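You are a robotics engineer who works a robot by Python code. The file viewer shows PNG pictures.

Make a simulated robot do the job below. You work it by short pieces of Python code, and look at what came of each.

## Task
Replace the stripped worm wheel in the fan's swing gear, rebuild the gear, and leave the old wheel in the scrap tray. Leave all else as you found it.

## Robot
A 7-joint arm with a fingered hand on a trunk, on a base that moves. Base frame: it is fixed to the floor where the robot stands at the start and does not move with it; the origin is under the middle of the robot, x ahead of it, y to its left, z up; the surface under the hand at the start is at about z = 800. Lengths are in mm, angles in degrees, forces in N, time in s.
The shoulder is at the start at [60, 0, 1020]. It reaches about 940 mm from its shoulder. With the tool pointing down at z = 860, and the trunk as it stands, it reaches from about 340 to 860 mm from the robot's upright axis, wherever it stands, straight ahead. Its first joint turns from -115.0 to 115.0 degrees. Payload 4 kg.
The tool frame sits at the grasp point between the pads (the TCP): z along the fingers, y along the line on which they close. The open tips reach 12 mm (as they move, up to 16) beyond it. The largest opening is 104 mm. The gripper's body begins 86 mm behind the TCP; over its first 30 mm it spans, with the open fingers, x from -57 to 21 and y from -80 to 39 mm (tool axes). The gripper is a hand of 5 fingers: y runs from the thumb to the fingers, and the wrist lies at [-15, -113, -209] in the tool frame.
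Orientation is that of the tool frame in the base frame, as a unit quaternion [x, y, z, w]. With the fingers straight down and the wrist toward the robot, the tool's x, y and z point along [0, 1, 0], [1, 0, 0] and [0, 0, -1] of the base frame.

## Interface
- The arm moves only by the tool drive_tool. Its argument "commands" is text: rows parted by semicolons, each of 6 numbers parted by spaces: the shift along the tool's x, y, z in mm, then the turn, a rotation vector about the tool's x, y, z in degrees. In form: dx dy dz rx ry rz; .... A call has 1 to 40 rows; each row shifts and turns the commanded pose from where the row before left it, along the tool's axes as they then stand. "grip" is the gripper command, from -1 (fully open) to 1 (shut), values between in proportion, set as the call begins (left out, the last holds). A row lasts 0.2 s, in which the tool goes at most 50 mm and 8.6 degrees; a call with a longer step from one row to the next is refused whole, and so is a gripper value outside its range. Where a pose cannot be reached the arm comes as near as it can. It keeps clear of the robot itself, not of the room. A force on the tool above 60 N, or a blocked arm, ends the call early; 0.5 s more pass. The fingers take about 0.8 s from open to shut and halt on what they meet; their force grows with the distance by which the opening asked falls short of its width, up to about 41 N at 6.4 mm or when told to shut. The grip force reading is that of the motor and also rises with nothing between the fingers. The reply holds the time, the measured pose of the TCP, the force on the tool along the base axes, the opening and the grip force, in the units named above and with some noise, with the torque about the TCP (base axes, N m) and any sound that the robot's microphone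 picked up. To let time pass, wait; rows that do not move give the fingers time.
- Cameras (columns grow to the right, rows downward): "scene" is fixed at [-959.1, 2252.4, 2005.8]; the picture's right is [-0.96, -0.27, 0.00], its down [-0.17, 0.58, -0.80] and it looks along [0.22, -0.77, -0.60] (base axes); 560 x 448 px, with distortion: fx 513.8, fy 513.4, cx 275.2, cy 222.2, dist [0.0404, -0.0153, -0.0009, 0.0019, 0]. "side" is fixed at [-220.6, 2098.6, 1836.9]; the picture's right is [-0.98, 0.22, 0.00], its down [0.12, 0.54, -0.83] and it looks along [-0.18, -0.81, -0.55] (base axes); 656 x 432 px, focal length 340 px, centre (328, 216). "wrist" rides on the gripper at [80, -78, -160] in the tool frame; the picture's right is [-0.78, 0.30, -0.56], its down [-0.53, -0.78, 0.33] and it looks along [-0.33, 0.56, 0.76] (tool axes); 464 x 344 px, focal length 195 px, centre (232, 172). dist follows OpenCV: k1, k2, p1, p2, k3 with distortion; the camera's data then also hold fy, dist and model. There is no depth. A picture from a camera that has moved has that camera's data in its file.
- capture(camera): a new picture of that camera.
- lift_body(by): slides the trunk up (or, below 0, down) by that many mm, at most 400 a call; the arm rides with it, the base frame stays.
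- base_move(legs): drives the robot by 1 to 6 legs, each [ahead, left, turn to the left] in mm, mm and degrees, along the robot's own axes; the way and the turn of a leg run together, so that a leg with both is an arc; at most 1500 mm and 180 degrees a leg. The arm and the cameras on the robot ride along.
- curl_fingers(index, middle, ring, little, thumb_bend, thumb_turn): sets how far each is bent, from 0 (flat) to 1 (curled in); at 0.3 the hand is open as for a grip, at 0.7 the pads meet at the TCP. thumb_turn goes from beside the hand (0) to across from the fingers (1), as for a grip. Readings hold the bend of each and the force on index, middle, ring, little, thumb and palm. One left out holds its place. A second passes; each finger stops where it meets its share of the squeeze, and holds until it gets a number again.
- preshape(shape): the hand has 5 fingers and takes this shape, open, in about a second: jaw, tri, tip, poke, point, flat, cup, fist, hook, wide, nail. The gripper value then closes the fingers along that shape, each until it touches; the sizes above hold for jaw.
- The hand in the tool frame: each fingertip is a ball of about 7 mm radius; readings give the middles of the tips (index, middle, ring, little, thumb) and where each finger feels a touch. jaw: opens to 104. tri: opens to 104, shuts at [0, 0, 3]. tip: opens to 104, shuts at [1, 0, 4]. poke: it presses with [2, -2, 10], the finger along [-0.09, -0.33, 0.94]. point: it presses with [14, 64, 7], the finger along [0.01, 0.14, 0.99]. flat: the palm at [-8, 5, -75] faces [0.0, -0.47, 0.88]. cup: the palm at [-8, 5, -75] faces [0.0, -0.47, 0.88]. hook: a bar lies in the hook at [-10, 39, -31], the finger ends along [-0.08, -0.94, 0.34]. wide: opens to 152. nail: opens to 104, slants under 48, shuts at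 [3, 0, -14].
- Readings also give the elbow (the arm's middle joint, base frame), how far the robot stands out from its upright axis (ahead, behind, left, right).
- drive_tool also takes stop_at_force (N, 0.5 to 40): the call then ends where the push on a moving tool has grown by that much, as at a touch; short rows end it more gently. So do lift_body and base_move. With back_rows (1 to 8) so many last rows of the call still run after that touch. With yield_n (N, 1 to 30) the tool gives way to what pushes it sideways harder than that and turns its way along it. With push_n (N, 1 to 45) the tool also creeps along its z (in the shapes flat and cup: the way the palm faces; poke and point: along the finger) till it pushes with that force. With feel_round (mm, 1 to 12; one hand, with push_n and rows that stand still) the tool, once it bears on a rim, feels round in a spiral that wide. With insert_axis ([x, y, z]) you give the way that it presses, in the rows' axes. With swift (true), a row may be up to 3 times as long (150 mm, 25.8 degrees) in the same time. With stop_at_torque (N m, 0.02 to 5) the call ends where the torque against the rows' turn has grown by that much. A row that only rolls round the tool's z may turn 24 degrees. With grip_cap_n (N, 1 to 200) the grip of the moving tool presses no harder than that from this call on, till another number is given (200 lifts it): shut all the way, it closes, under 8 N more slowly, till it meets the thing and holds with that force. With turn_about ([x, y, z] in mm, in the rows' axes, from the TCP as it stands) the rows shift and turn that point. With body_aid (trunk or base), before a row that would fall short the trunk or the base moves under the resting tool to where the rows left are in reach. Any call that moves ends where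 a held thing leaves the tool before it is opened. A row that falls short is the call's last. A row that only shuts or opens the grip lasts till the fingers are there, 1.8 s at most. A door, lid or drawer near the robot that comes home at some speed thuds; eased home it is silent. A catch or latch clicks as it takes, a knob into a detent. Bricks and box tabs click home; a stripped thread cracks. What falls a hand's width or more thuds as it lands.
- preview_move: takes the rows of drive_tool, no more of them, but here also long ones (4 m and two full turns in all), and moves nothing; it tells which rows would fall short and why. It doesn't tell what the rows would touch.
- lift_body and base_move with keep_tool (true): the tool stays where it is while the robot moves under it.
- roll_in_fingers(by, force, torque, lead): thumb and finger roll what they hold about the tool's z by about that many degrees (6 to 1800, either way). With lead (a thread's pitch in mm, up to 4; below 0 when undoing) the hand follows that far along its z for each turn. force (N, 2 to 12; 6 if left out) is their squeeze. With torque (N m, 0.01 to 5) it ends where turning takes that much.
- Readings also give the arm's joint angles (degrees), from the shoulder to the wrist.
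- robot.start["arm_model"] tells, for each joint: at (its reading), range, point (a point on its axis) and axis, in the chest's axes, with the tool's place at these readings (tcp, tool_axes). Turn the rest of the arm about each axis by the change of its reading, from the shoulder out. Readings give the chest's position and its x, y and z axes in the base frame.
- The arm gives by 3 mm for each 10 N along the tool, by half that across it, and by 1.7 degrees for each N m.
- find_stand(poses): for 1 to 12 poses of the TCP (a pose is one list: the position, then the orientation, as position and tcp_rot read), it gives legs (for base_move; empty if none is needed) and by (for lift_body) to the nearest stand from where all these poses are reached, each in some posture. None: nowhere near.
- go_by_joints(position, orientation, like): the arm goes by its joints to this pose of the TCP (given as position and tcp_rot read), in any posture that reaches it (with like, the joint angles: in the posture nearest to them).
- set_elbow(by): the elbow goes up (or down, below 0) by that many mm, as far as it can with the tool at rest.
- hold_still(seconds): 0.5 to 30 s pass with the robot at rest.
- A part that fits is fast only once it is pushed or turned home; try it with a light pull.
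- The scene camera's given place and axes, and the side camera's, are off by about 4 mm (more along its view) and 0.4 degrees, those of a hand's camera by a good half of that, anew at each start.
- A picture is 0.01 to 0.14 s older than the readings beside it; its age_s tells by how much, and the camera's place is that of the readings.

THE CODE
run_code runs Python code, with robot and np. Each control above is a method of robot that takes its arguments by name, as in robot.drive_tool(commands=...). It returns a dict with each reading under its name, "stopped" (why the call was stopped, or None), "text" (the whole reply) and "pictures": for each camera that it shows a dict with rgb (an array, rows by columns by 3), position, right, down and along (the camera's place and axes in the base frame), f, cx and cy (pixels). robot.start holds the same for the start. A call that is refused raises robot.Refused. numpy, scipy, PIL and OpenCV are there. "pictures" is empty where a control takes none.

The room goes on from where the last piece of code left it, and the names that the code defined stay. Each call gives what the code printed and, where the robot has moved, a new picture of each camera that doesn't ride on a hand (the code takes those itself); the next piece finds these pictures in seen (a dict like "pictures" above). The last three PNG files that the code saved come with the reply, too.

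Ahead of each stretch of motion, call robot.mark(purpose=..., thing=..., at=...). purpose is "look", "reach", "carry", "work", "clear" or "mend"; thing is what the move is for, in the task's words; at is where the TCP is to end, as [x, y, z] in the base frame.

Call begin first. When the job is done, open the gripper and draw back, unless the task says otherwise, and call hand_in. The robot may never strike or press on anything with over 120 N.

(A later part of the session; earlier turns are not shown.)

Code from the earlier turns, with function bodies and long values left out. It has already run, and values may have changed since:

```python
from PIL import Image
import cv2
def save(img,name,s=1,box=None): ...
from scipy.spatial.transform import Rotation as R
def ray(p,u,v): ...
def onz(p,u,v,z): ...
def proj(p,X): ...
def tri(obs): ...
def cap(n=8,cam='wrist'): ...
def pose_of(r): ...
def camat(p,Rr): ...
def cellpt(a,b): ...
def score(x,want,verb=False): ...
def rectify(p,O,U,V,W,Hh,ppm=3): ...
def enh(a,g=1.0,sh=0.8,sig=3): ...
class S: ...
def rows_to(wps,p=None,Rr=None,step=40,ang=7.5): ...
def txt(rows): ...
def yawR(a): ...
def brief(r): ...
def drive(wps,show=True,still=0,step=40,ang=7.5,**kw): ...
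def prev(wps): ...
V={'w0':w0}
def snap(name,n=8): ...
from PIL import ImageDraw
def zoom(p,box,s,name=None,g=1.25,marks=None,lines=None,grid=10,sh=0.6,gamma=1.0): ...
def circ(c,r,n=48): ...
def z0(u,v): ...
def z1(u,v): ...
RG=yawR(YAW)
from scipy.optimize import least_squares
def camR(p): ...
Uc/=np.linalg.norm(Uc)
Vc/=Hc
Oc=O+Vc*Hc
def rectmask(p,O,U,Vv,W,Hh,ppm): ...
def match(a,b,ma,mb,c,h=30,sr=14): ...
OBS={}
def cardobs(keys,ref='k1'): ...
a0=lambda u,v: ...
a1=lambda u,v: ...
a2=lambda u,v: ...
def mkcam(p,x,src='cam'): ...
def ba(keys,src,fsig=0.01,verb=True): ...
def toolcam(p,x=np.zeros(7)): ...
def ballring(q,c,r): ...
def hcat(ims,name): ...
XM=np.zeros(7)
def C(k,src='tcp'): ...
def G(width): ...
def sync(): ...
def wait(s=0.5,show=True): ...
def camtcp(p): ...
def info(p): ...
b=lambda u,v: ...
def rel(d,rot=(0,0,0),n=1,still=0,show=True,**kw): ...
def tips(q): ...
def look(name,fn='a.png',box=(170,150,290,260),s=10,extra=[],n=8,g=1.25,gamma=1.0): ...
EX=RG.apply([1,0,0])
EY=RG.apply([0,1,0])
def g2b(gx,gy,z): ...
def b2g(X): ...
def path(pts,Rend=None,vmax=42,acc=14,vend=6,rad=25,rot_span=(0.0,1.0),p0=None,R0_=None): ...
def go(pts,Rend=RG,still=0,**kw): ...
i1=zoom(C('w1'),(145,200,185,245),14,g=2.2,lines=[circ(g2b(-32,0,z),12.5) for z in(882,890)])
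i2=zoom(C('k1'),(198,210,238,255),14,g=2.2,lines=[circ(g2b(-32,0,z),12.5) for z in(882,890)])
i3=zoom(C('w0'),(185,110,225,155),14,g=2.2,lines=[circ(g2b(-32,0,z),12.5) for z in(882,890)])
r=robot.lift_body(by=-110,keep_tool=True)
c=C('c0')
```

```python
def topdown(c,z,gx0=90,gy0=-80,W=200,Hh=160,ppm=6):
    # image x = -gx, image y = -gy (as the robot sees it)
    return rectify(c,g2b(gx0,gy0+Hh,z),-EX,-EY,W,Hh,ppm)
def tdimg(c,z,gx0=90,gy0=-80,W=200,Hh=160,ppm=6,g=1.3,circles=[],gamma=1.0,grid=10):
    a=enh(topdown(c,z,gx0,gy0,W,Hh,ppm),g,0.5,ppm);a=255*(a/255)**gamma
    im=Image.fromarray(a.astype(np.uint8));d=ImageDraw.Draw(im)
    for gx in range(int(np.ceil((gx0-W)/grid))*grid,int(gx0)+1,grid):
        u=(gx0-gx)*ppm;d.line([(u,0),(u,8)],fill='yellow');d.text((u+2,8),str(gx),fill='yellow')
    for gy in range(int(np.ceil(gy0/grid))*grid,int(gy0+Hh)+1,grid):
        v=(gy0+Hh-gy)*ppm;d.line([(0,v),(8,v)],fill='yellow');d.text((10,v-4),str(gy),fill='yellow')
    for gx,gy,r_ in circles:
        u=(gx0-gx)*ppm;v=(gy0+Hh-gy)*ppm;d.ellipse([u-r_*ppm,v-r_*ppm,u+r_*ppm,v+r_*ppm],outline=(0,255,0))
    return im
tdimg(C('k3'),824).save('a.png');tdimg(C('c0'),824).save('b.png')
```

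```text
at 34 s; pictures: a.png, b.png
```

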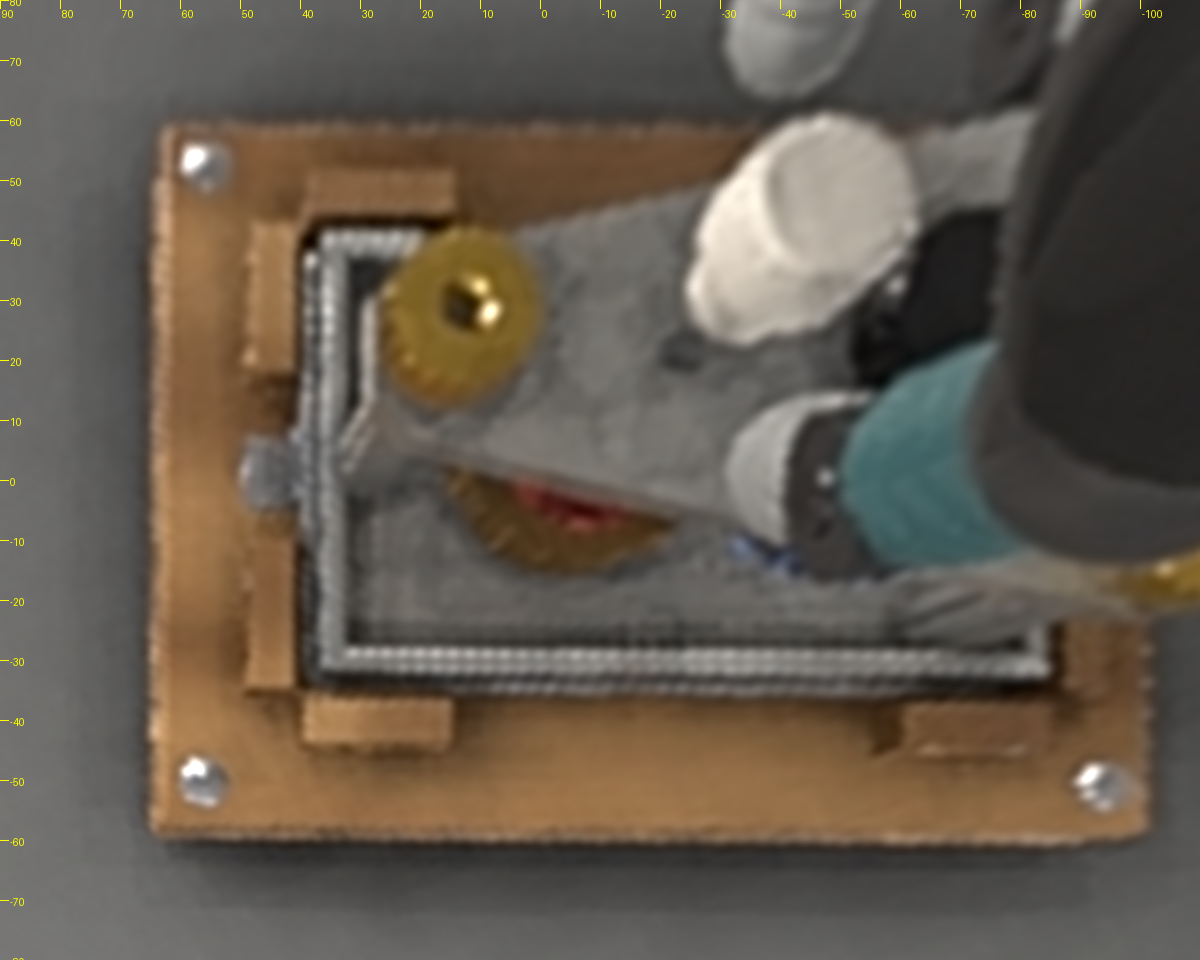

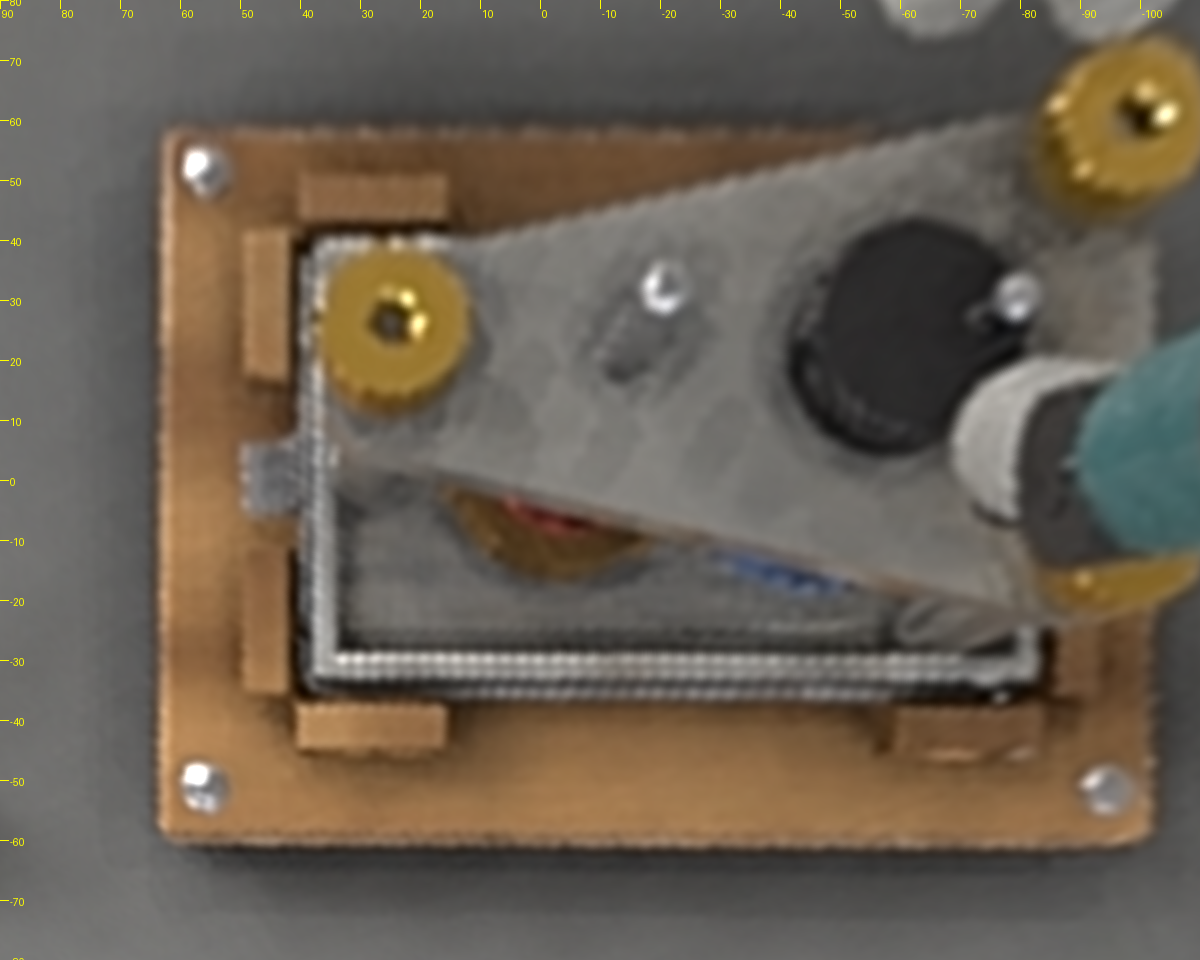

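```python
Z3=np.array([0,0,1.])
LM={}  # name -> dict(X,U,V,h,ref)
def addlm(n,X,U_,V_,h,ref,wt): LM[n]=dict(X=np.array(X,float),U=U_,V=V_,h=h,ref=ref,wt=wt)
for n,(gx,gy,z,hx,hy) in dict(s4=(56,52,823,9,9),s1=(56,-51,823,11,11),s2=(-94,-51,823,10,11),b1=(37,47,828,8,7),b2=(46,39,828,7,7),b3=(46,16,828,7,6),b4=(46,-14,828,6,6),b5=(44,-38,828,9,10),b6=(18,-42,828,8,8),b7=(-60,-42,828,8,8),b8=(-82,-42,828,8,8),r1=(37,-32,832,6,6),cl=(47,0,829,6,9)).items():
    addlm(n,g2b(gx,gy,z),EX,EY,(hx,hy),'c0',0.15 if n[0]=='s' else 0.2)
for x in range(40,400,45):
    for y in range(60,280,42):
        addlm('c%d_%d'%(x,y),Oc+Uc*x-Vc*y,Uc,-Vc,(18,18),'k1',0.35)
def patch(c,X,U_,V_,h,ppm,m=0):
    W,Hh=2*(h[0]+m),2*(h[1]+m)
    a,b_=np.meshgrid((np.arange(int(W*ppm))+.5)/ppm-W/2,(np.arange(int(Hh*ppm))+.5)/ppm-Hh/2)
    uv=proj(c,X+a[...,None]*U_+b_[...,None]*V_).astype(np.float32)-0.5
    im=cv2.remap(np.asarray(c['rgb'],np.float32),uv[...,0],uv[...,1],cv2.INTER_CUBIC)
    ok=cv2.remap((1-handmask2).astype(np.float32),uv[...,0],uv[...,1],cv2.INTER_NEAREST)
    return im,ok
handmask2=np.zeros((344,464),np.uint8)
cv2.fillPoly(handmask2,[np.array([(240,160),(255,145),(288,133),(340,155),(400,208),(464,205),(464,344),(340,344),(340,300),(296,240),(255,260),(232,255),(222,230),(240,210)],np.int32)],1)
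def matchlm(c,n,ref=None,thr=0.85):
    L=LM[n];card=n[0]=='c' and n!='cl';ppm=2 if card else 4;m=6 if card else 4
    if (L['X']-c['position'])@c['along']<50: return None
    T,ok=patch(ref if ref is not None else CAL[L['ref']],L['X'],L['U'],L['V'],L['h'],ppm)
    if ok.min()<1 or T.std()<8: return None
    I,ok=patch(c,L['X'],L['U'],L['V'],L['h'],ppm,m)
    if ok[m*ppm-4:-m*ppm+4,m*ppm-4:-m*ppm+4].min()<1: return None
    mm=cv2.matchTemplate(I,T,cv2.TM_CCOEFF_NORMED);_,mx,_,(i,j)=cv2.minMaxLoc(mm)
    if mx<(0.9 if card else thr) or i in(0,mm.shape[1]-1) or j in(0,mm.shape[0]-1): return None
    dx=0.5*(mm[j,i-1]-mm[j,i+1])/(mm[j,i-1]-2*mm[j,i]+mm[j,i+1]);dy=0.5*(mm[j-1,i]-mm[j+1,i])/(mm[j-1,i]-2*mm[j,i]+mm[j+1,i])
    return proj(c,L['X']+L['U']*((i+dx)/ppm-m)+L['V']*((j+dy)/ppm-m))
def prior(p):
    pt,Rt=p['tcp']; return pt,camtcp(p)[1]
def posecam(p,d,xm=None):
    pt,Rt=prior(p); q=dict(p); q['tcp']=(pt+d[:3],R.from_rotvec(d[3:6],degrees=True)*Rt)
    c=mkcam(q,XM if xm is None else xm,'tcp'); c['d']=np.array(d); return c
keys=['w0','w1','k1','k3','k5','k7','k9','c0']
CAL={k:posecam(V[k],np.zeros(6)) for k in keys}
def globalba(keys,extra={}):
    global XM
    ob={n:{k:matchlm(CAL[k],n) for k in keys} for n in LM};ob={n:{k:v for k,v in o.items() if v is not None} for n,o in ob.items()}
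    ob={n:o for n,o in ob.items() if len(o)>=2}; ob.update(extra)
    names=list(ob);X0=np.array([LM[n]['X'] if n in LM else tri([(CAL[k],*ob[n][k]) for k in ob[n]])[0] for n in names])
    idx={k:[i for i,n in enumerate(names) if k in ob[n]] for k in keys}
    uv={k:np.array([ob[names[i]][k] for i in idx[k]]) for k in keys}
    wt={k:np.array([LM[names[i]]['wt'] if names[i] in LM else 0.3 for i in idx[k]]) for k in keys}
    nk=len(keys)
    def f(x):
        xm=x[:7];D=x[7:7+6*nk].reshape(-1,6);X=X0+x[7+6*nk:].reshape(-1,3);res=[]
        for k,d in zip(keys,D):
            if len(idx[k]): res.append(((proj(posecam(V[k],d,xm),X[idx[k]])-uv[k])/wt[k][:,None]).ravel())
            res.append(np.r_[d[:3]/0.7,d[3:]/0.12])
        q=toolcam(V['k1'],xm)
        res.append((proj(q,[-0.1,25.0,3.8])-proj(toolcam(V['k1']),[-0.1,25.0,3.8])-[0.4,-0.6])/0.4)
        return np.r_[np.concatenate(res),xm[:3]/1.5,xm[3:6]/0.2,xm[6]/0.02,x[7+6*nk:]/10]
    o=least_squares(f,np.zeros(7+6*nk+X0.size),loss='soft_l1')
    XM=o.x[:7];D=o.x[7:7+6*nk].reshape(-1,6);X=X0+o.x[7+6*nk:].reshape(-1,3)
    print('mount',XM,'cost',o.cost,'n',len(o.fun))
    for k,d in zip(keys,D):
        CAL[k]=posecam(V[k],d);e=proj(CAL[k],X[idx[k]])-uv[k] if len(idx[k]) else np.zeros(1)
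        print(k,len(idx[k]),d,'rms',np.sqrt((e**2).mean()).round(2),'cam-read',camtcp(V[k])[0]-V[k]['tcp'][0])
    out={}
    for n,x in zip(names,X):
        if n in LM: LM[n]['X']=x;LM[n]['ok']=True
        out[n]=x
        if n[0]!='c' or n=='cl': print(n,b2g(x),len(ob[n]),end='; ')
    print();return out
cc=lambda u,v:np.array([160+u/12,175+v/12])
OBS['nutC']['c0']=cc(938,366);OBS['pin']['c0']=cc(744,493);OBS['nutA']['k7']=b(154,507);OBS['nutC']['k7']=None;del OBS['nutC']['k7']
OBS['nutB']['k7']=b(732,1070);OBS['spin']={'c0':cc(364,260),'k7':np.array([212.6,212.4])}
ex={n:{k:v for k,v in OBS[n].items() if k in keys} for n in('nutA','nutB','nutC','pin','spin','hole1','wheel')}
for it in range(2): PT=globalba(keys,ex)
```

```text
mount [ 0.25 -0.89 -0.26 -0.02 -0.04  0.07 -0.  ] cost 58.75306487456601 n 811
w0 34 [-0.46 -0.05  0.4  -0.03  0.04  0.01] rms 0.15 cam-read [ 0.83  0.28 -0.37]
w1 44 [-0.68 -0.77 -0.75 -0.    0.07 -0.  ] rms 0.09 cam-read [ 0.23 -0.85 -0.3 ]
k1 46 [-0.16  0.77 -0.13  0.05 -0.03  0.03] rms 0.21 cam-read [2.09 0.27 0.78]
k3 37 [ 0.5   0.27  0.18  0.03 -0.01  0.05] rms 0.09 cam-read [ 1.74  0.02 -0.17]
k5 34 [-0.04 -0.63  0.47  0.03 -0.09 -0.04] rms 0.07 cam-read [ 1.95  0.13 -0.34]
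k7 43 [ 0.34  0.32 -0.38  0.02  0.01 -0.03] rms 0.08 cam-read [ 1.56 -0.63  0.11]
k9 23 [-0.16 -0.24  0.21 -0.08 -0.03 -0.03] rms 0.03 cam-read [1.14 1.2  0.88]
c0 38 [ 1.23  0.02 -0.08 -0.04  0.01 -0.01] rms 0.12 cam-read [ 3.36 -0.66 -0.49]
s4 [ 56.63  53.29 820.9 ] 6; s1 [ 56.87 -50.51 821.11] 7; s2 [-94.45 -50.67 821.05] 5; b1 [ 37.59  45.75 831.18] 5; b2 [ 46.68  38.38 830.53] 6; b3 [ 46.76  15.99 828.31] 6; b4 [ 46.49 -13.98 828.41] 7; b5 [ 44.69 -38.29 831.91] 7; b6 [ 18.8  -42.23 830.92] 7; b7 [-59.63 -41.71 828.11] 4; b8 [-83.22 -41.19 823.67] 4; r1 [ 37.65 -31.79 832.77] 7; cl [ 48.01   1.54 825.39] 6; nutA [ 30.79   0.37 889.25] 5; nutB [-62.86 -24.94 888.15] 3; nutC [-62.85  26.88 889.09] 4; pin [-43.91   0.22 896.5 ] 4; spin [ -1.4    1.44 896.39] 2; hole1 [-115.19  146.09  826.61] 2; wheel [228.86 166.48 806.27] 3; 
mount [ 0.23 -0.97 -0.3  -0.   -0.06  0.05 -0.  ] cost 55.4374364066619 n 809
w0 33 [-0.39 -0.06  0.39 -0.03  0.04  0.01] rms 0.15 cam-read [ 0.83  0.28 -0.37]
w1 45 [-0.62 -0.71 -0.74 -0.    0.07 -0.  ] rms 0.08 cam-read [ 0.23 -0.85 -0.3 ]
k1 46 [-0.18  0.8  -0.16  0.05 -0.03  0.03] rms 0.2 cam-read [2.09 0.27 0.78]
k3 37 [ 0.48  0.3   0.15  0.03 -0.01  0.05] rms 0.09 cam-read [ 1.74  0.02 -0.17]
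k5 34 [-0.07 -0.58  0.44  0.03 -0.09 -0.03] rms 0.06 cam-read [ 1.95  0.13 -0.34]
k7 43 [ 0.33  0.36 -0.38  0.02  0.02 -0.02] rms 0.08 cam-read [ 1.56 -0.63  0.11]
k9 22 [-0.21 -0.24  0.22 -0.07 -0.03 -0.04] rms 0.03 cam-read [1.14 1.2  0.88]
c0 38 [ 1.24  0.05 -0.1  -0.04  0.02 -0.  ] rms 0.11 cam-read [ 3.36 -0.66 -0.49]
s4 [ 56.74  53.06 820.96] 6; s1 [ 57.05 -50.65 821.22] 7; s2 [-94.42 -50.7  821.07] 5; b1 [ 37.64  45.48 831.54] 5; b2 [ 46.89  38.4  830.75] 6; b3 [ 47.02  15.75 828.22] 6; b4 [ 46.45 -14.23 828.43] 7; b5 [ 44.76 -38.36 832.01] 7; b6 [ 18.71 -42.4  831.  ] 7; b7 [-59.85 -41.61 828.11] 4; b8 [-82.65 -41.27 824.19] 4; r1 [ 37.7  -31.85 832.89] 7; cl [ 48.39   1.62 825.25] 6; nutA [ 30.9    0.25 889.32] 5; nutB [-62.75 -24.99 888.19] 3; nutC [-62.72  26.83 889.11] 4; pin [-43.79   0.15 896.54] 4; spin [ -1.27   1.33 896.48] 2; hole1 [-114.8   145.62  827.01] 2; wheel [229.09 166.28 806.27] 3;
at 34 s; pictures: none, as the robot has not moved
```

```python
for n in list(LM):
    if not LM[n].get('ok'): del LM[n]
def localize(k,verb=True):
    p=V[k];c=posecam(p,np.zeros(6))
    for it in range(2):
        ob={n:matchlm(c,n) for n in LM};ob={n:v for n,v in ob.items() if v is not None}
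        if not ob: break
        X=np.array([LM[n]['X'] for n in ob]);uv=np.array(list(ob.values()));wt=np.array([LM[n]['wt'] for n in ob])
        f=lambda d:np.r_[((proj(posecam(p,d),X)-uv)/wt[:,None]).ravel(),d[:3]/0.7,d[3:]/0.06]
        o=least_squares(f,np.zeros(6),loss='soft_l1');c=posecam(p,o.x)
    CAL[k]=c
    if verb: print('   loc',k,'n',len(ob),'near',sum(not(n[0]=='c' and n!='cl') for n in ob),'d',c['d'],'rms',np.sqrt(((proj(c,X)-uv)**2).mean()).round(2) if ob else None,'TCP(g)',b2g(c['tcp'][0]),'tilt(g)',(RG.inv()*c['tcp'][1]).as_rotvec(degrees=True))
    return c
def gc(gx,gy,z,r): return circ(g2b(gx,gy,z),r)
def around(c,X,hw=20,hh=None):
    u,v=proj(c,X);hh=hh or hw;return (int(u-hw),int(v-hh),int(u-hw)+2*hw,int(v-hh)+2*hh)
def multi(keys,X,lines,name='a.png',hw=18,s=13,g=1.8,marks=None,gamma=1.0):
    return hcat([zoom(CAL[k],around(CAL[k],X,hw),s,g=g,lines=lines,marks=marks,gamma=gamma) for k in keys],name)
localize('c0')
multi(['w0','w1','c0'],g2b(-35,0,886),[gc(-34.5,0.5,881,12.5),gc(-34.5,0.5,889,12.5)],g=2)
multi(['w0','k3','c0'],g2b(31,0,886),[gc(30.9,0.4,879,9),gc(30.9,0.4,889,9)],'b.png',g=1.5)
def gpoly(pts,z): return [g2b(x,y,z) for x,y in pts+pts[:1]]
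cov=[(39,11),(39,-10),(-71,-35),(-71,36.5)]
hcat([zoom(CAL[k],around(CAL[k],g2b(-20,0,879),52),7,g=1.5,lines=[gpoly(cov,879)]) for k in('w0','w1')],'w.png')
```

```text
loc c0 n 35 near 13 d [ 1.23  0.02 -0.11 -0.02  0.01  0.  ] rms 0.03 TCP(g) [-32.92  -0.88 926.19] tilt(g) [-0.09  0.07 -0.04]
at 34 s; pictures: a.png, b.png, w.png
```

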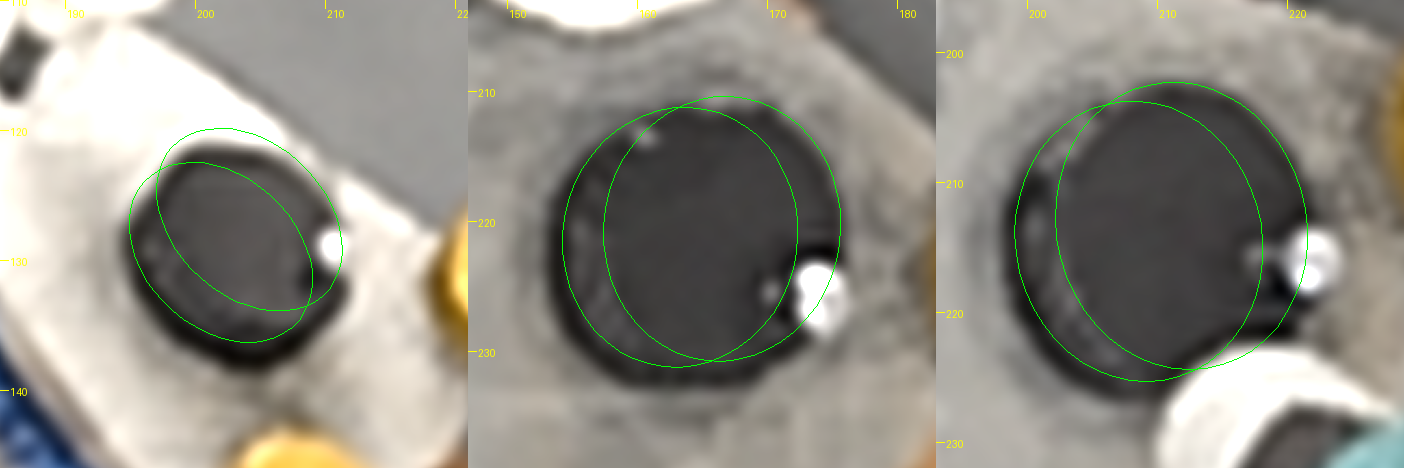

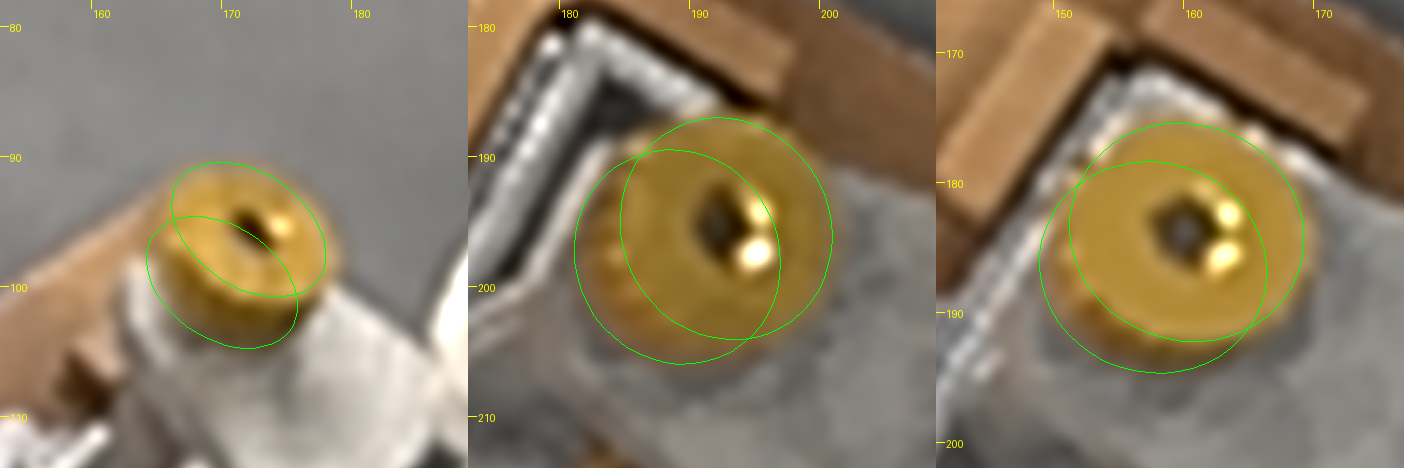

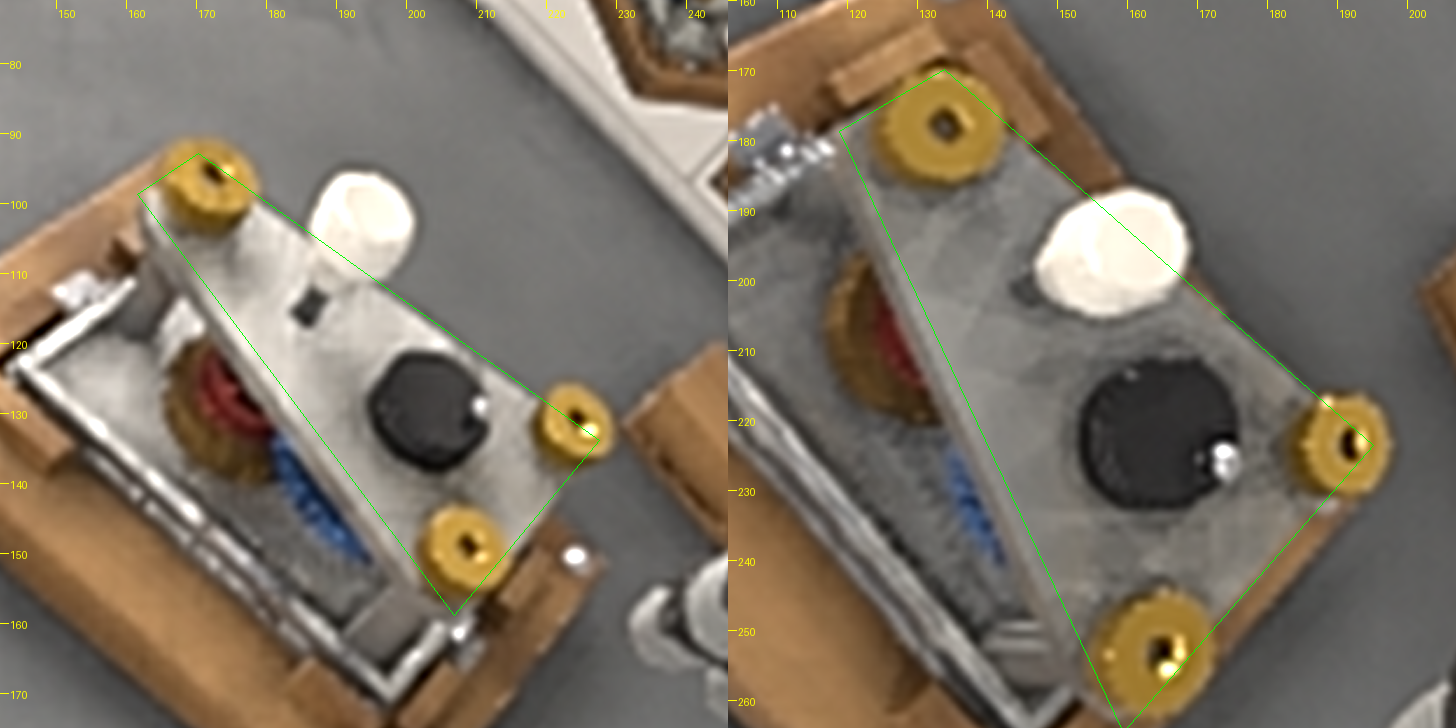

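```python
S.off=np.zeros(3)   # map minus reading
def useloc(k): S.off=CAL[k]['tcp'][0]-V[k]['tcp'][0]; S.roff=CAL[k]['tcp'][1]*V[k]['tcp'][1].inv()
def sync():
    p,Rr=pose_of(S.r); S.p=p+S.off; S.R=S.roff*Rr
def look(name,fn='a.png',box=(170,150,290,260),s=10,extra=[],n=8,g=1.25,gamma=1.0,loc=True,tip=True,marks=None):
    w=snap(name,n);w['r']={k:v for k,v in S.r.items() if k!='pictures'}
    if loc: c=localize(name);useloc(name)
    else: c=posecam(w,np.r_[S.off,0,0,0]);CAL[name]=c
    pt,Rt=c['tcp']
    L=[pt+Rt.apply(l) for l in tips(toolcam(w,XM))] if tip else []
    if fn: zoom(c,box,s,fn,lines=L+extra,g=g,gamma=gamma,marks=marks)
    return c
useloc('c0')
go([g2b(-34.6,0.5,894)],vmax=16,acc=8,vend=4)
rel([0,0,8],n=10,stop_at_force=2)
c=look('c1',extra=[gc(-35.2,0.3,887,13)],g=1.6)
```

```text
t 35.1 p [ 578.9 -130.7  894.2] rot [  0.16   0.   -10.71] F [0.1, 0.1, -0.2] T [0.0, 0.0, 0.02] w 36.7 gf 0.0 ff [0.0, 0.0, 0.0, 0.1, 0.0, 0.0] stop: None
    ["joints allow a turn about the tool's z of: [30.0, -120.0]"]
t 37.2 p [ 580.6 -130.6  888.2] rot [  0.08  -0.08 -10.71] F [0.4, -0.4, 2.0] T [-0.03, -0.02, -0.01] w 36.8 gf 0.1 ff [0.1, 0.0, 0.0, 0.0, 0.1, 0.1] stop: None
    ["joints allow a turn about the tool's z of: [30.0, -130.0]"]
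   tips [8.9, 25.0, 3.7] [-9.5, 25.4, 4.2] [-0.2, -26.1, 3.1]
   loc c1 n 27 near 12 d [ 0.13 -0.24 -0.63 -0.01  0.05 -0.02] rms 0.11 TCP(g) [-34.67   0.89 887.57] tilt(g) [-0.2   0.02 -0.06]
at 37 s; pictures: scene, side, a.png
```

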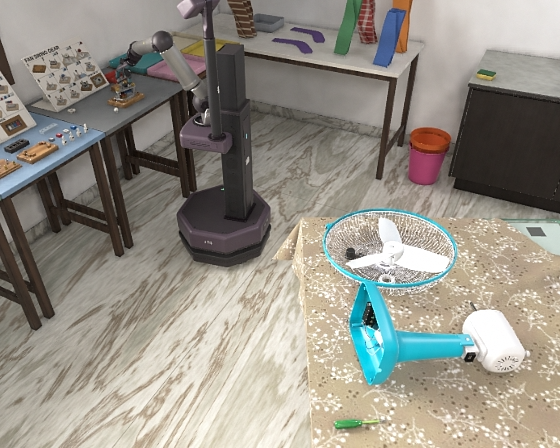

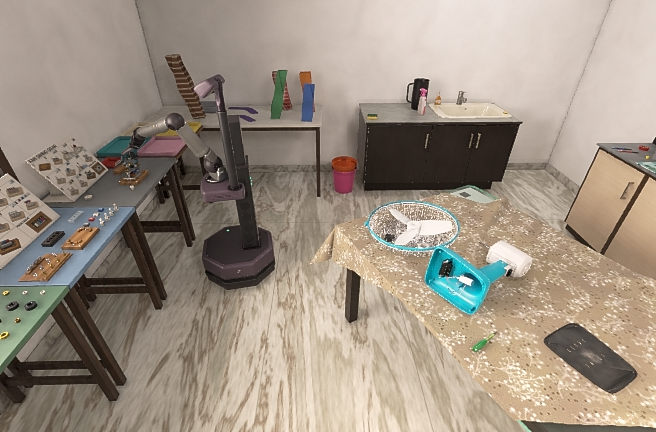

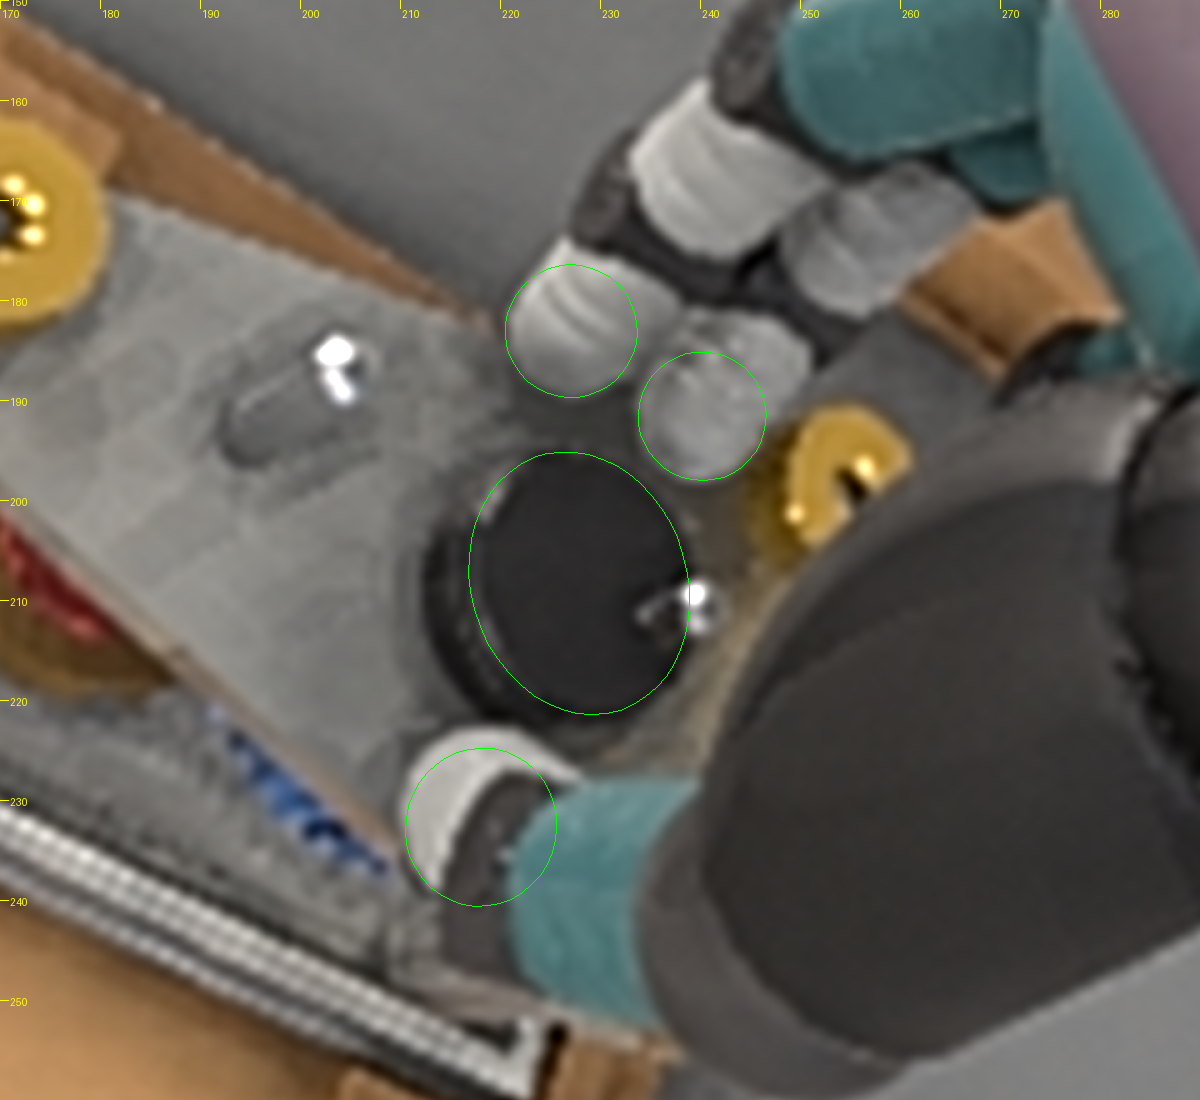

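```python
wait()
rel([-0.3,0,-0.6],still=2,grip=1,grip_cap_n=13)
c=look('c2',extra=[gc(-35.2,0.3,887,13)],g=1.6)
```

```text
t 37.7 p [ 580.3 -130.7  888.2] rot [  0.    -0.32 -10.62] F [0.2, -0.3, 4.1] T [-0.04, -0.07, 0.02] w 37.0 gf 0.1 ff [0.1, 0.5, 0.0, 0.1, 0.1, 0.0] stop: None
    ['mean force: [0.58, 0.13, 3.28]', 'touch: [-, [-9.5, 22.7, 12.3], -, -, -]']
   tips [8.9, 25.0, 3.7] [-0.2, -26.1, 3.1] bend [0.56, 0.56, 0.95, 0.96, 0.55, 1.0]
t 39.0 p [ 579.5 -132.4  888.5] rot [ -0.08  -0.24 -10.71] F [2.5, -0.9, 4.9] T [-0.02, 0.03, -0.05] w 14.5 gf 0.1 ff [0.3, 1.7, 0.0, 0.1, 0.1, 0.0] stop: None
    ['mean force: [0.64, -0.26, 5.71]', 'touch: [[8.2, 8.8, 3.7], [-8.3, 8.1, 6.5], -, -, -]', "joints allow a turn about the tool's z of: [30.0, -130.0]"]
   tips [10.1, 10.9, 5.4] [-8.6, 10.8, 5.2] [0.7, -23.1, 3.0]
   loc c2 n 27 near 12 d [ 1.31  0.13 -0.09 -0.01  0.04 -0.1 ] rms 0.08 TCP(g) [-36.07   1.22 888.41] tilt(g) [-0.28  0.1   0.01]
at 39 s; pictures: scene, side, a.png
```

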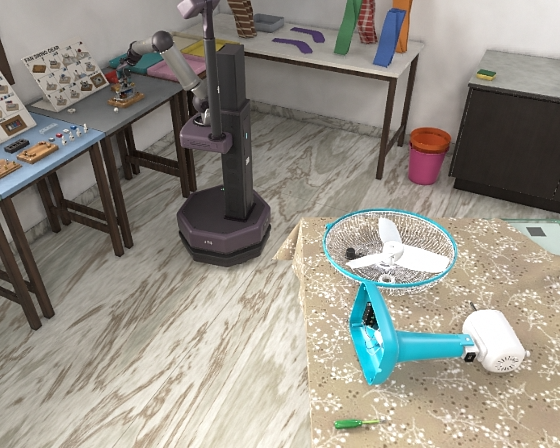

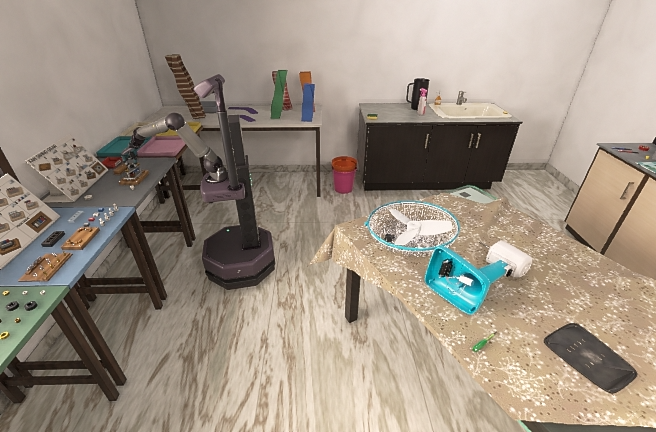

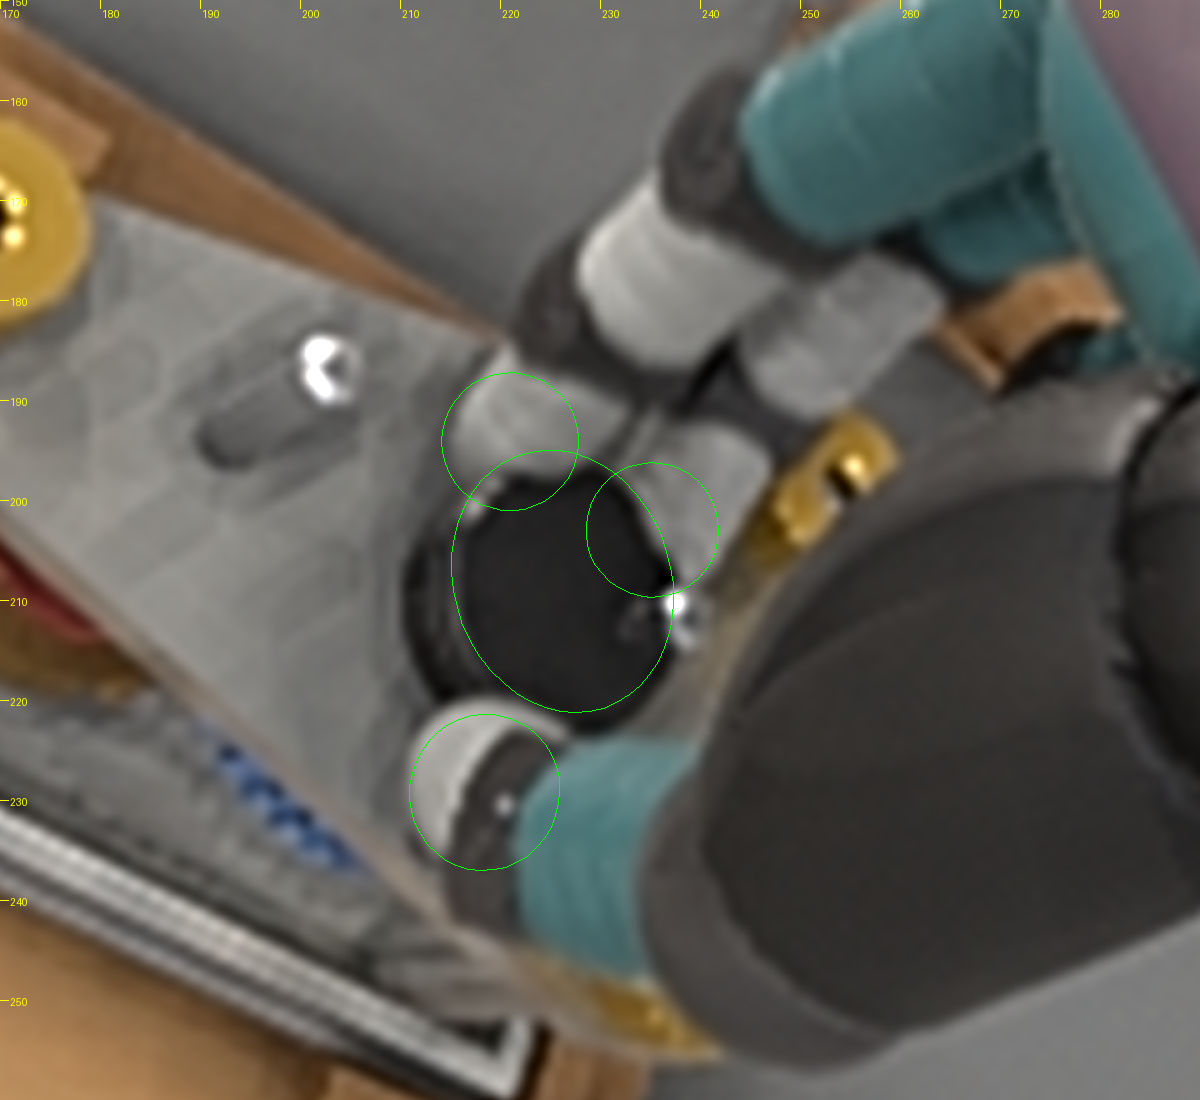

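```python
rel([0,0,-1.3],still=5)
c=look('c3',extra=[gc(-35.2,0.3,887,13)],g=1.6)
```

```text
t 41.5 p [ 581.4 -130.7  889.5] rot [ -0.32  -0.16 -10.55] F [5.1, -0.3, 5.0] T [-0.04, -0.11, 0.01] w 6.0 gf 12.2 ff [0.1, 0.0, 0.0, 0.0, 0.0, 0.0] stop: None
    ['mean force: [4.07, -0.05, 3.69]', "joints allow a turn about the tool's z of: [30.0, -130.0]"]
   tips [10.0, 7.5, 5.3] [-6.6, 10.0, 5.8] [-0.5, -19.2, 3.3]
   loc c3 n 28 near 12 d [-0.55 -0.8  -0.14 -0.03  0.03  0.04] rms 0.07 TCP(g) [-35.3    1.13 889.36] tilt(g) [-0.14 -0.25 -0.1 ]
at 42 s; pictures: scene, side, a.png
```

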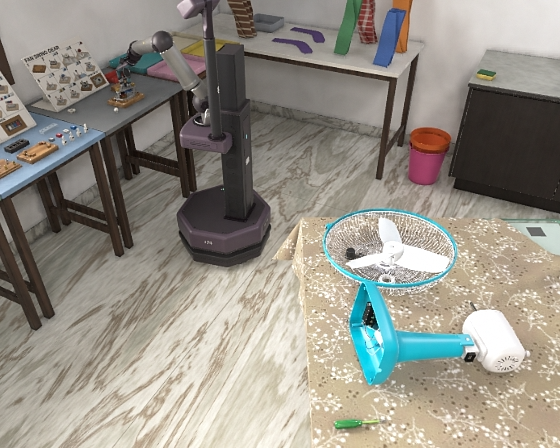

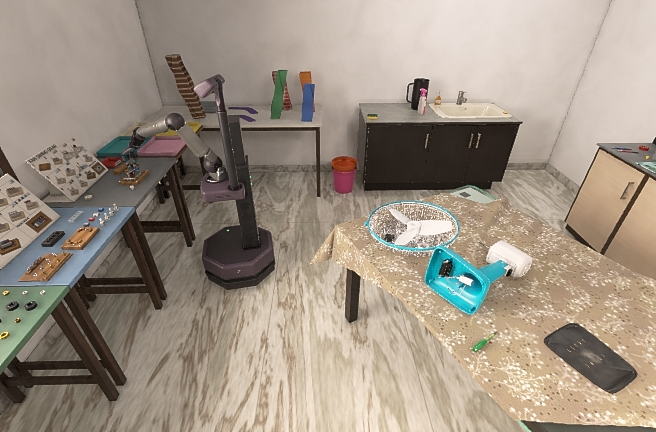

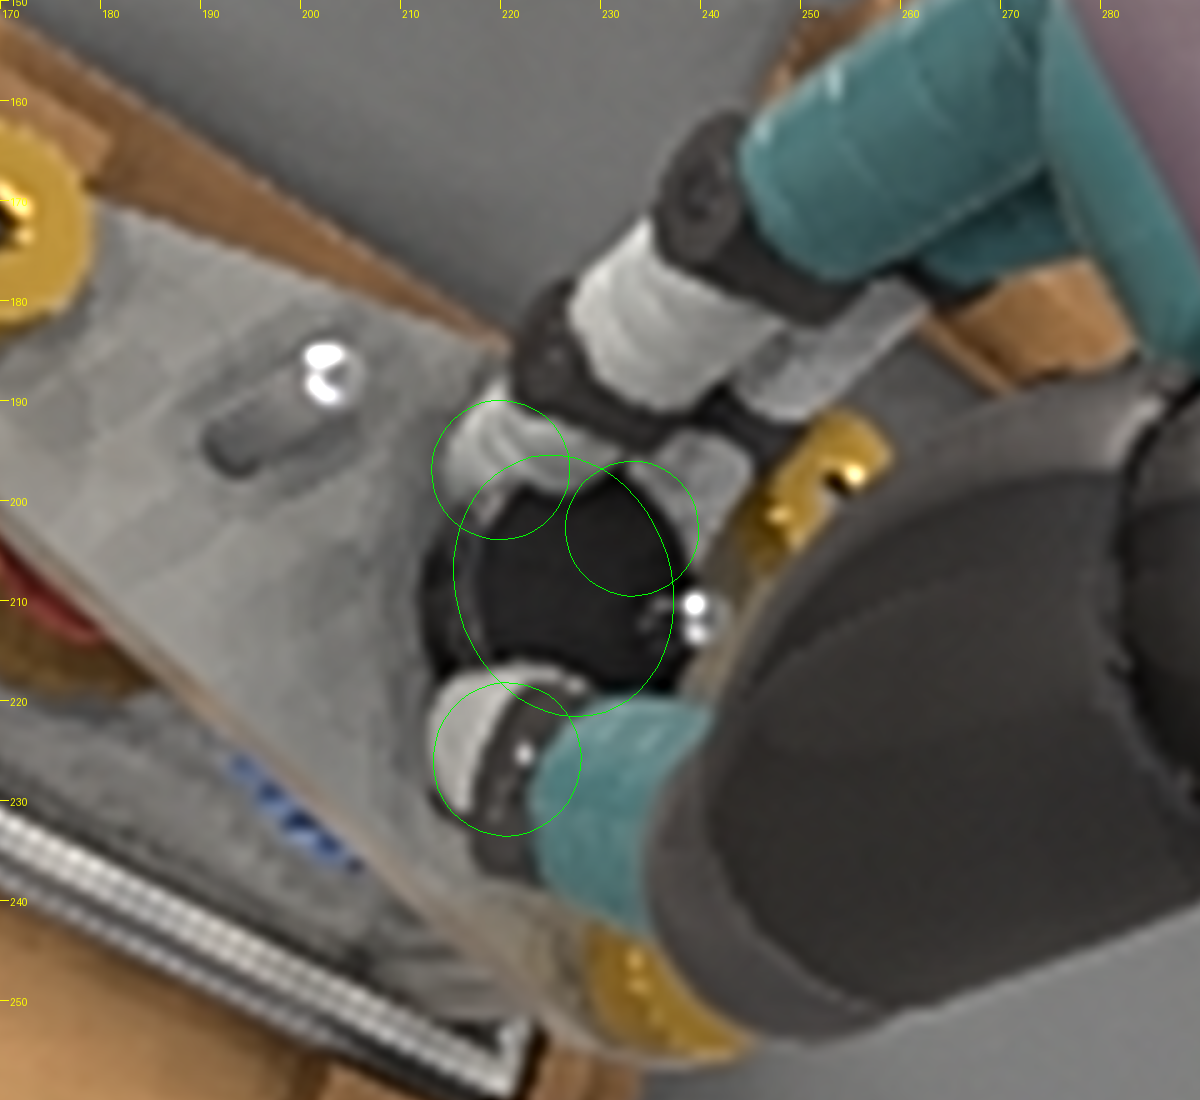

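```python
r=wait();print(r['text'])
c=look('c4',box=(200,180,260,240),s=18,extra=[gc(-35.2,0.3,887,13),gc(-35.2,0.3,878,13)],g=2.2,n=16)
```

```text
t 45.5 p [ 580.2 -132.9  891.4] rot [ -0.16   0.32 -10.87] F [0.8, -1.8, 6.7] T [-0.03, 0.13, -0.03] w 3.7 gf 13.2 ff [10.0, 11.2, 0.0, 0.0, 17.9, 0.1] stop: None
    ['mean force: [1.38, -2.31, 6.49]', 'touch: [[11.2, 8.2, 5.1], [-7.8, 7.4, 7.9], -, -, [-1.8, -15.0, 3.1]]']
   tips [10.3, 8.7, 6.2] [-2.7, -16.5, 2.6] bend [0.64, 0.68, 1.0, 1.0, 0.63, 1.0]
t: 45.5
position: [580.2, -132.9, 891.4]
tcp_rot: [0.771, 0.637, -0.003, -0.001]
contact_force: [0.8, -1.8, 6.7]
mean force: [1.38, -2.31, 6.49]
wrist_torque: [-0.03, 0.13, -0.03]
width: 3.7
gripper_force: 13.2
shape: tri
bend: [0.64, 0.68, 1.0, 1.0, 0.63, 1.0]
finger forces: [10.0, 11.2, 0.0, 0.0, 17.9, 0.1]
fingertips: [[10.3, 8.7, 6.2], [-10.1, 8.0, 6.2], [-26.6, -3.8, -65.5], [-37.2, -5.1, -71.0], [-2.7, -16.5, 2.6]]
touch: [[11.2, 8.2, 5.1], [-7.8, 7.4, 7.9], -, -, [-1.8, -15.0, 3.1]]
joint angles: [-28.4, 28.6, -60.8, 96.6, -128.4, -39.9, 137.1]
elbow: [208.3, 77.1, 1213.9]
trunk travel left (down, up): [-490.0, 500.0]
robot x, y, heading: [-1.5, -2.2, -0.3]
stands out: [625.0, 276.0, 276.0, 276.0]
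chest position: [-0.6, -0.3, 909.5]
chest axes: [[1.0, -0.0001, -0.001], [0.0001, 1.0, -0.0004], [0.001, 0.0004, 1.0]]
   loc c4 n 27 near 12 d [-0.7  -0.31 -1.39 -0.01 -0.02 -0.05] rms 0.12 TCP(g) [-37.24   0.11 890.01] tilt(g) [ 0.33 -0.23  0.08]
at 46 s; pictures: scene, side, a.png
```

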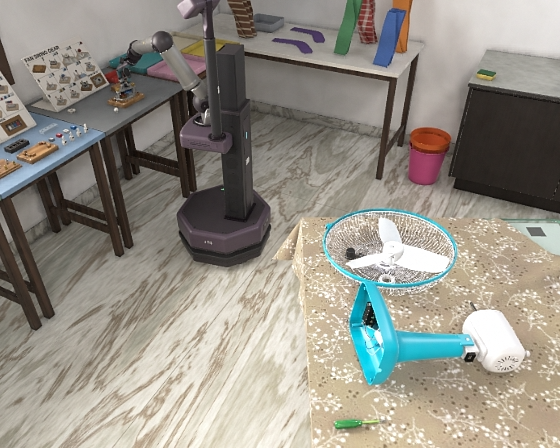

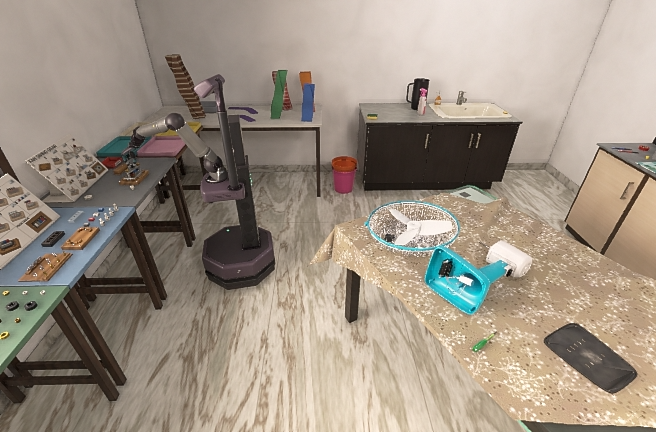

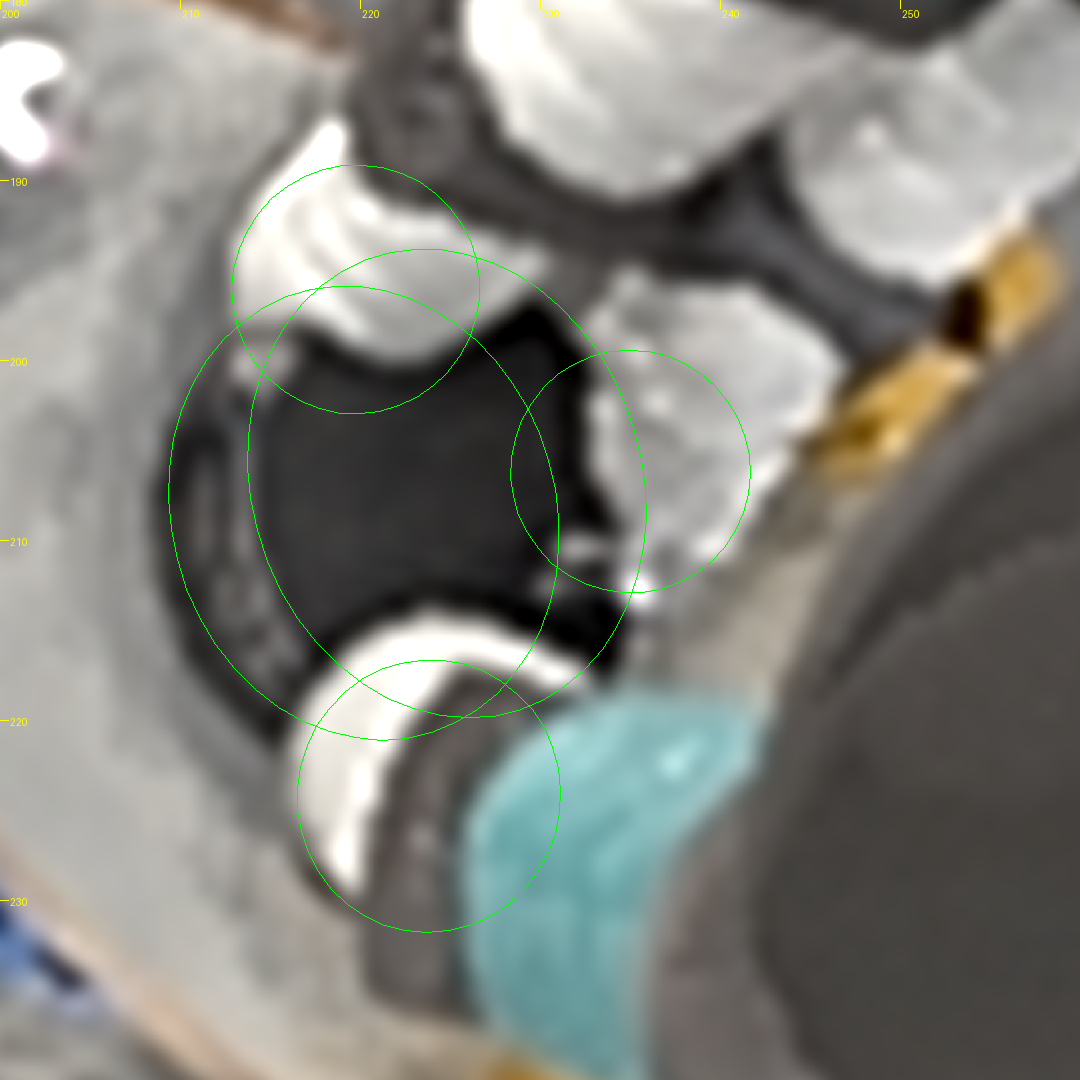

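```python
rel([0,0,-1.0],still=4,grip=1,grip_cap_n=7)
c=look('c5',box=(200,180,260,240),s=18,extra=[gc(-35.2,0.3,887,13),gc(-35.2,0.3,878,13)],g=2.2)
```

```text
t 46.8 p [ 580.5 -133.3  890.5] rot [ -0.16   0.32 -10.87] F [2.8, -3.9, 5.4] T [0.01, 0.11, -0.01] w 3.7 gf 7.0 ff [7.3, 8.9, 0.0, 0.0, 12.9, 0.1] stop: None
    ['mean force: [2.99, -3.02, 5.75]', 'touch: [[10.2, 9.6, 4.6], [-7.8, 7.7, 6.8], -, -, [-2.2, -14.8, 4.1]]', "joints allow a turn about the tool's z of: [30.0, -130.0]"]
   tips [9.7, 8.6, 6.4] [-8.9, 6.8, 5.8] [-1.7, -16.9, 3.1]
   loc c5 n 27 near 12 d [-0.47 -0.46  0.21 -0.02  0.02 -0.03] rms 0.1 TCP(g) [-37.67   0.74 890.71] tilt(g) [ 0.34 -0.25  0.05]
at 47 s; pictures: scene, side, a.png
```

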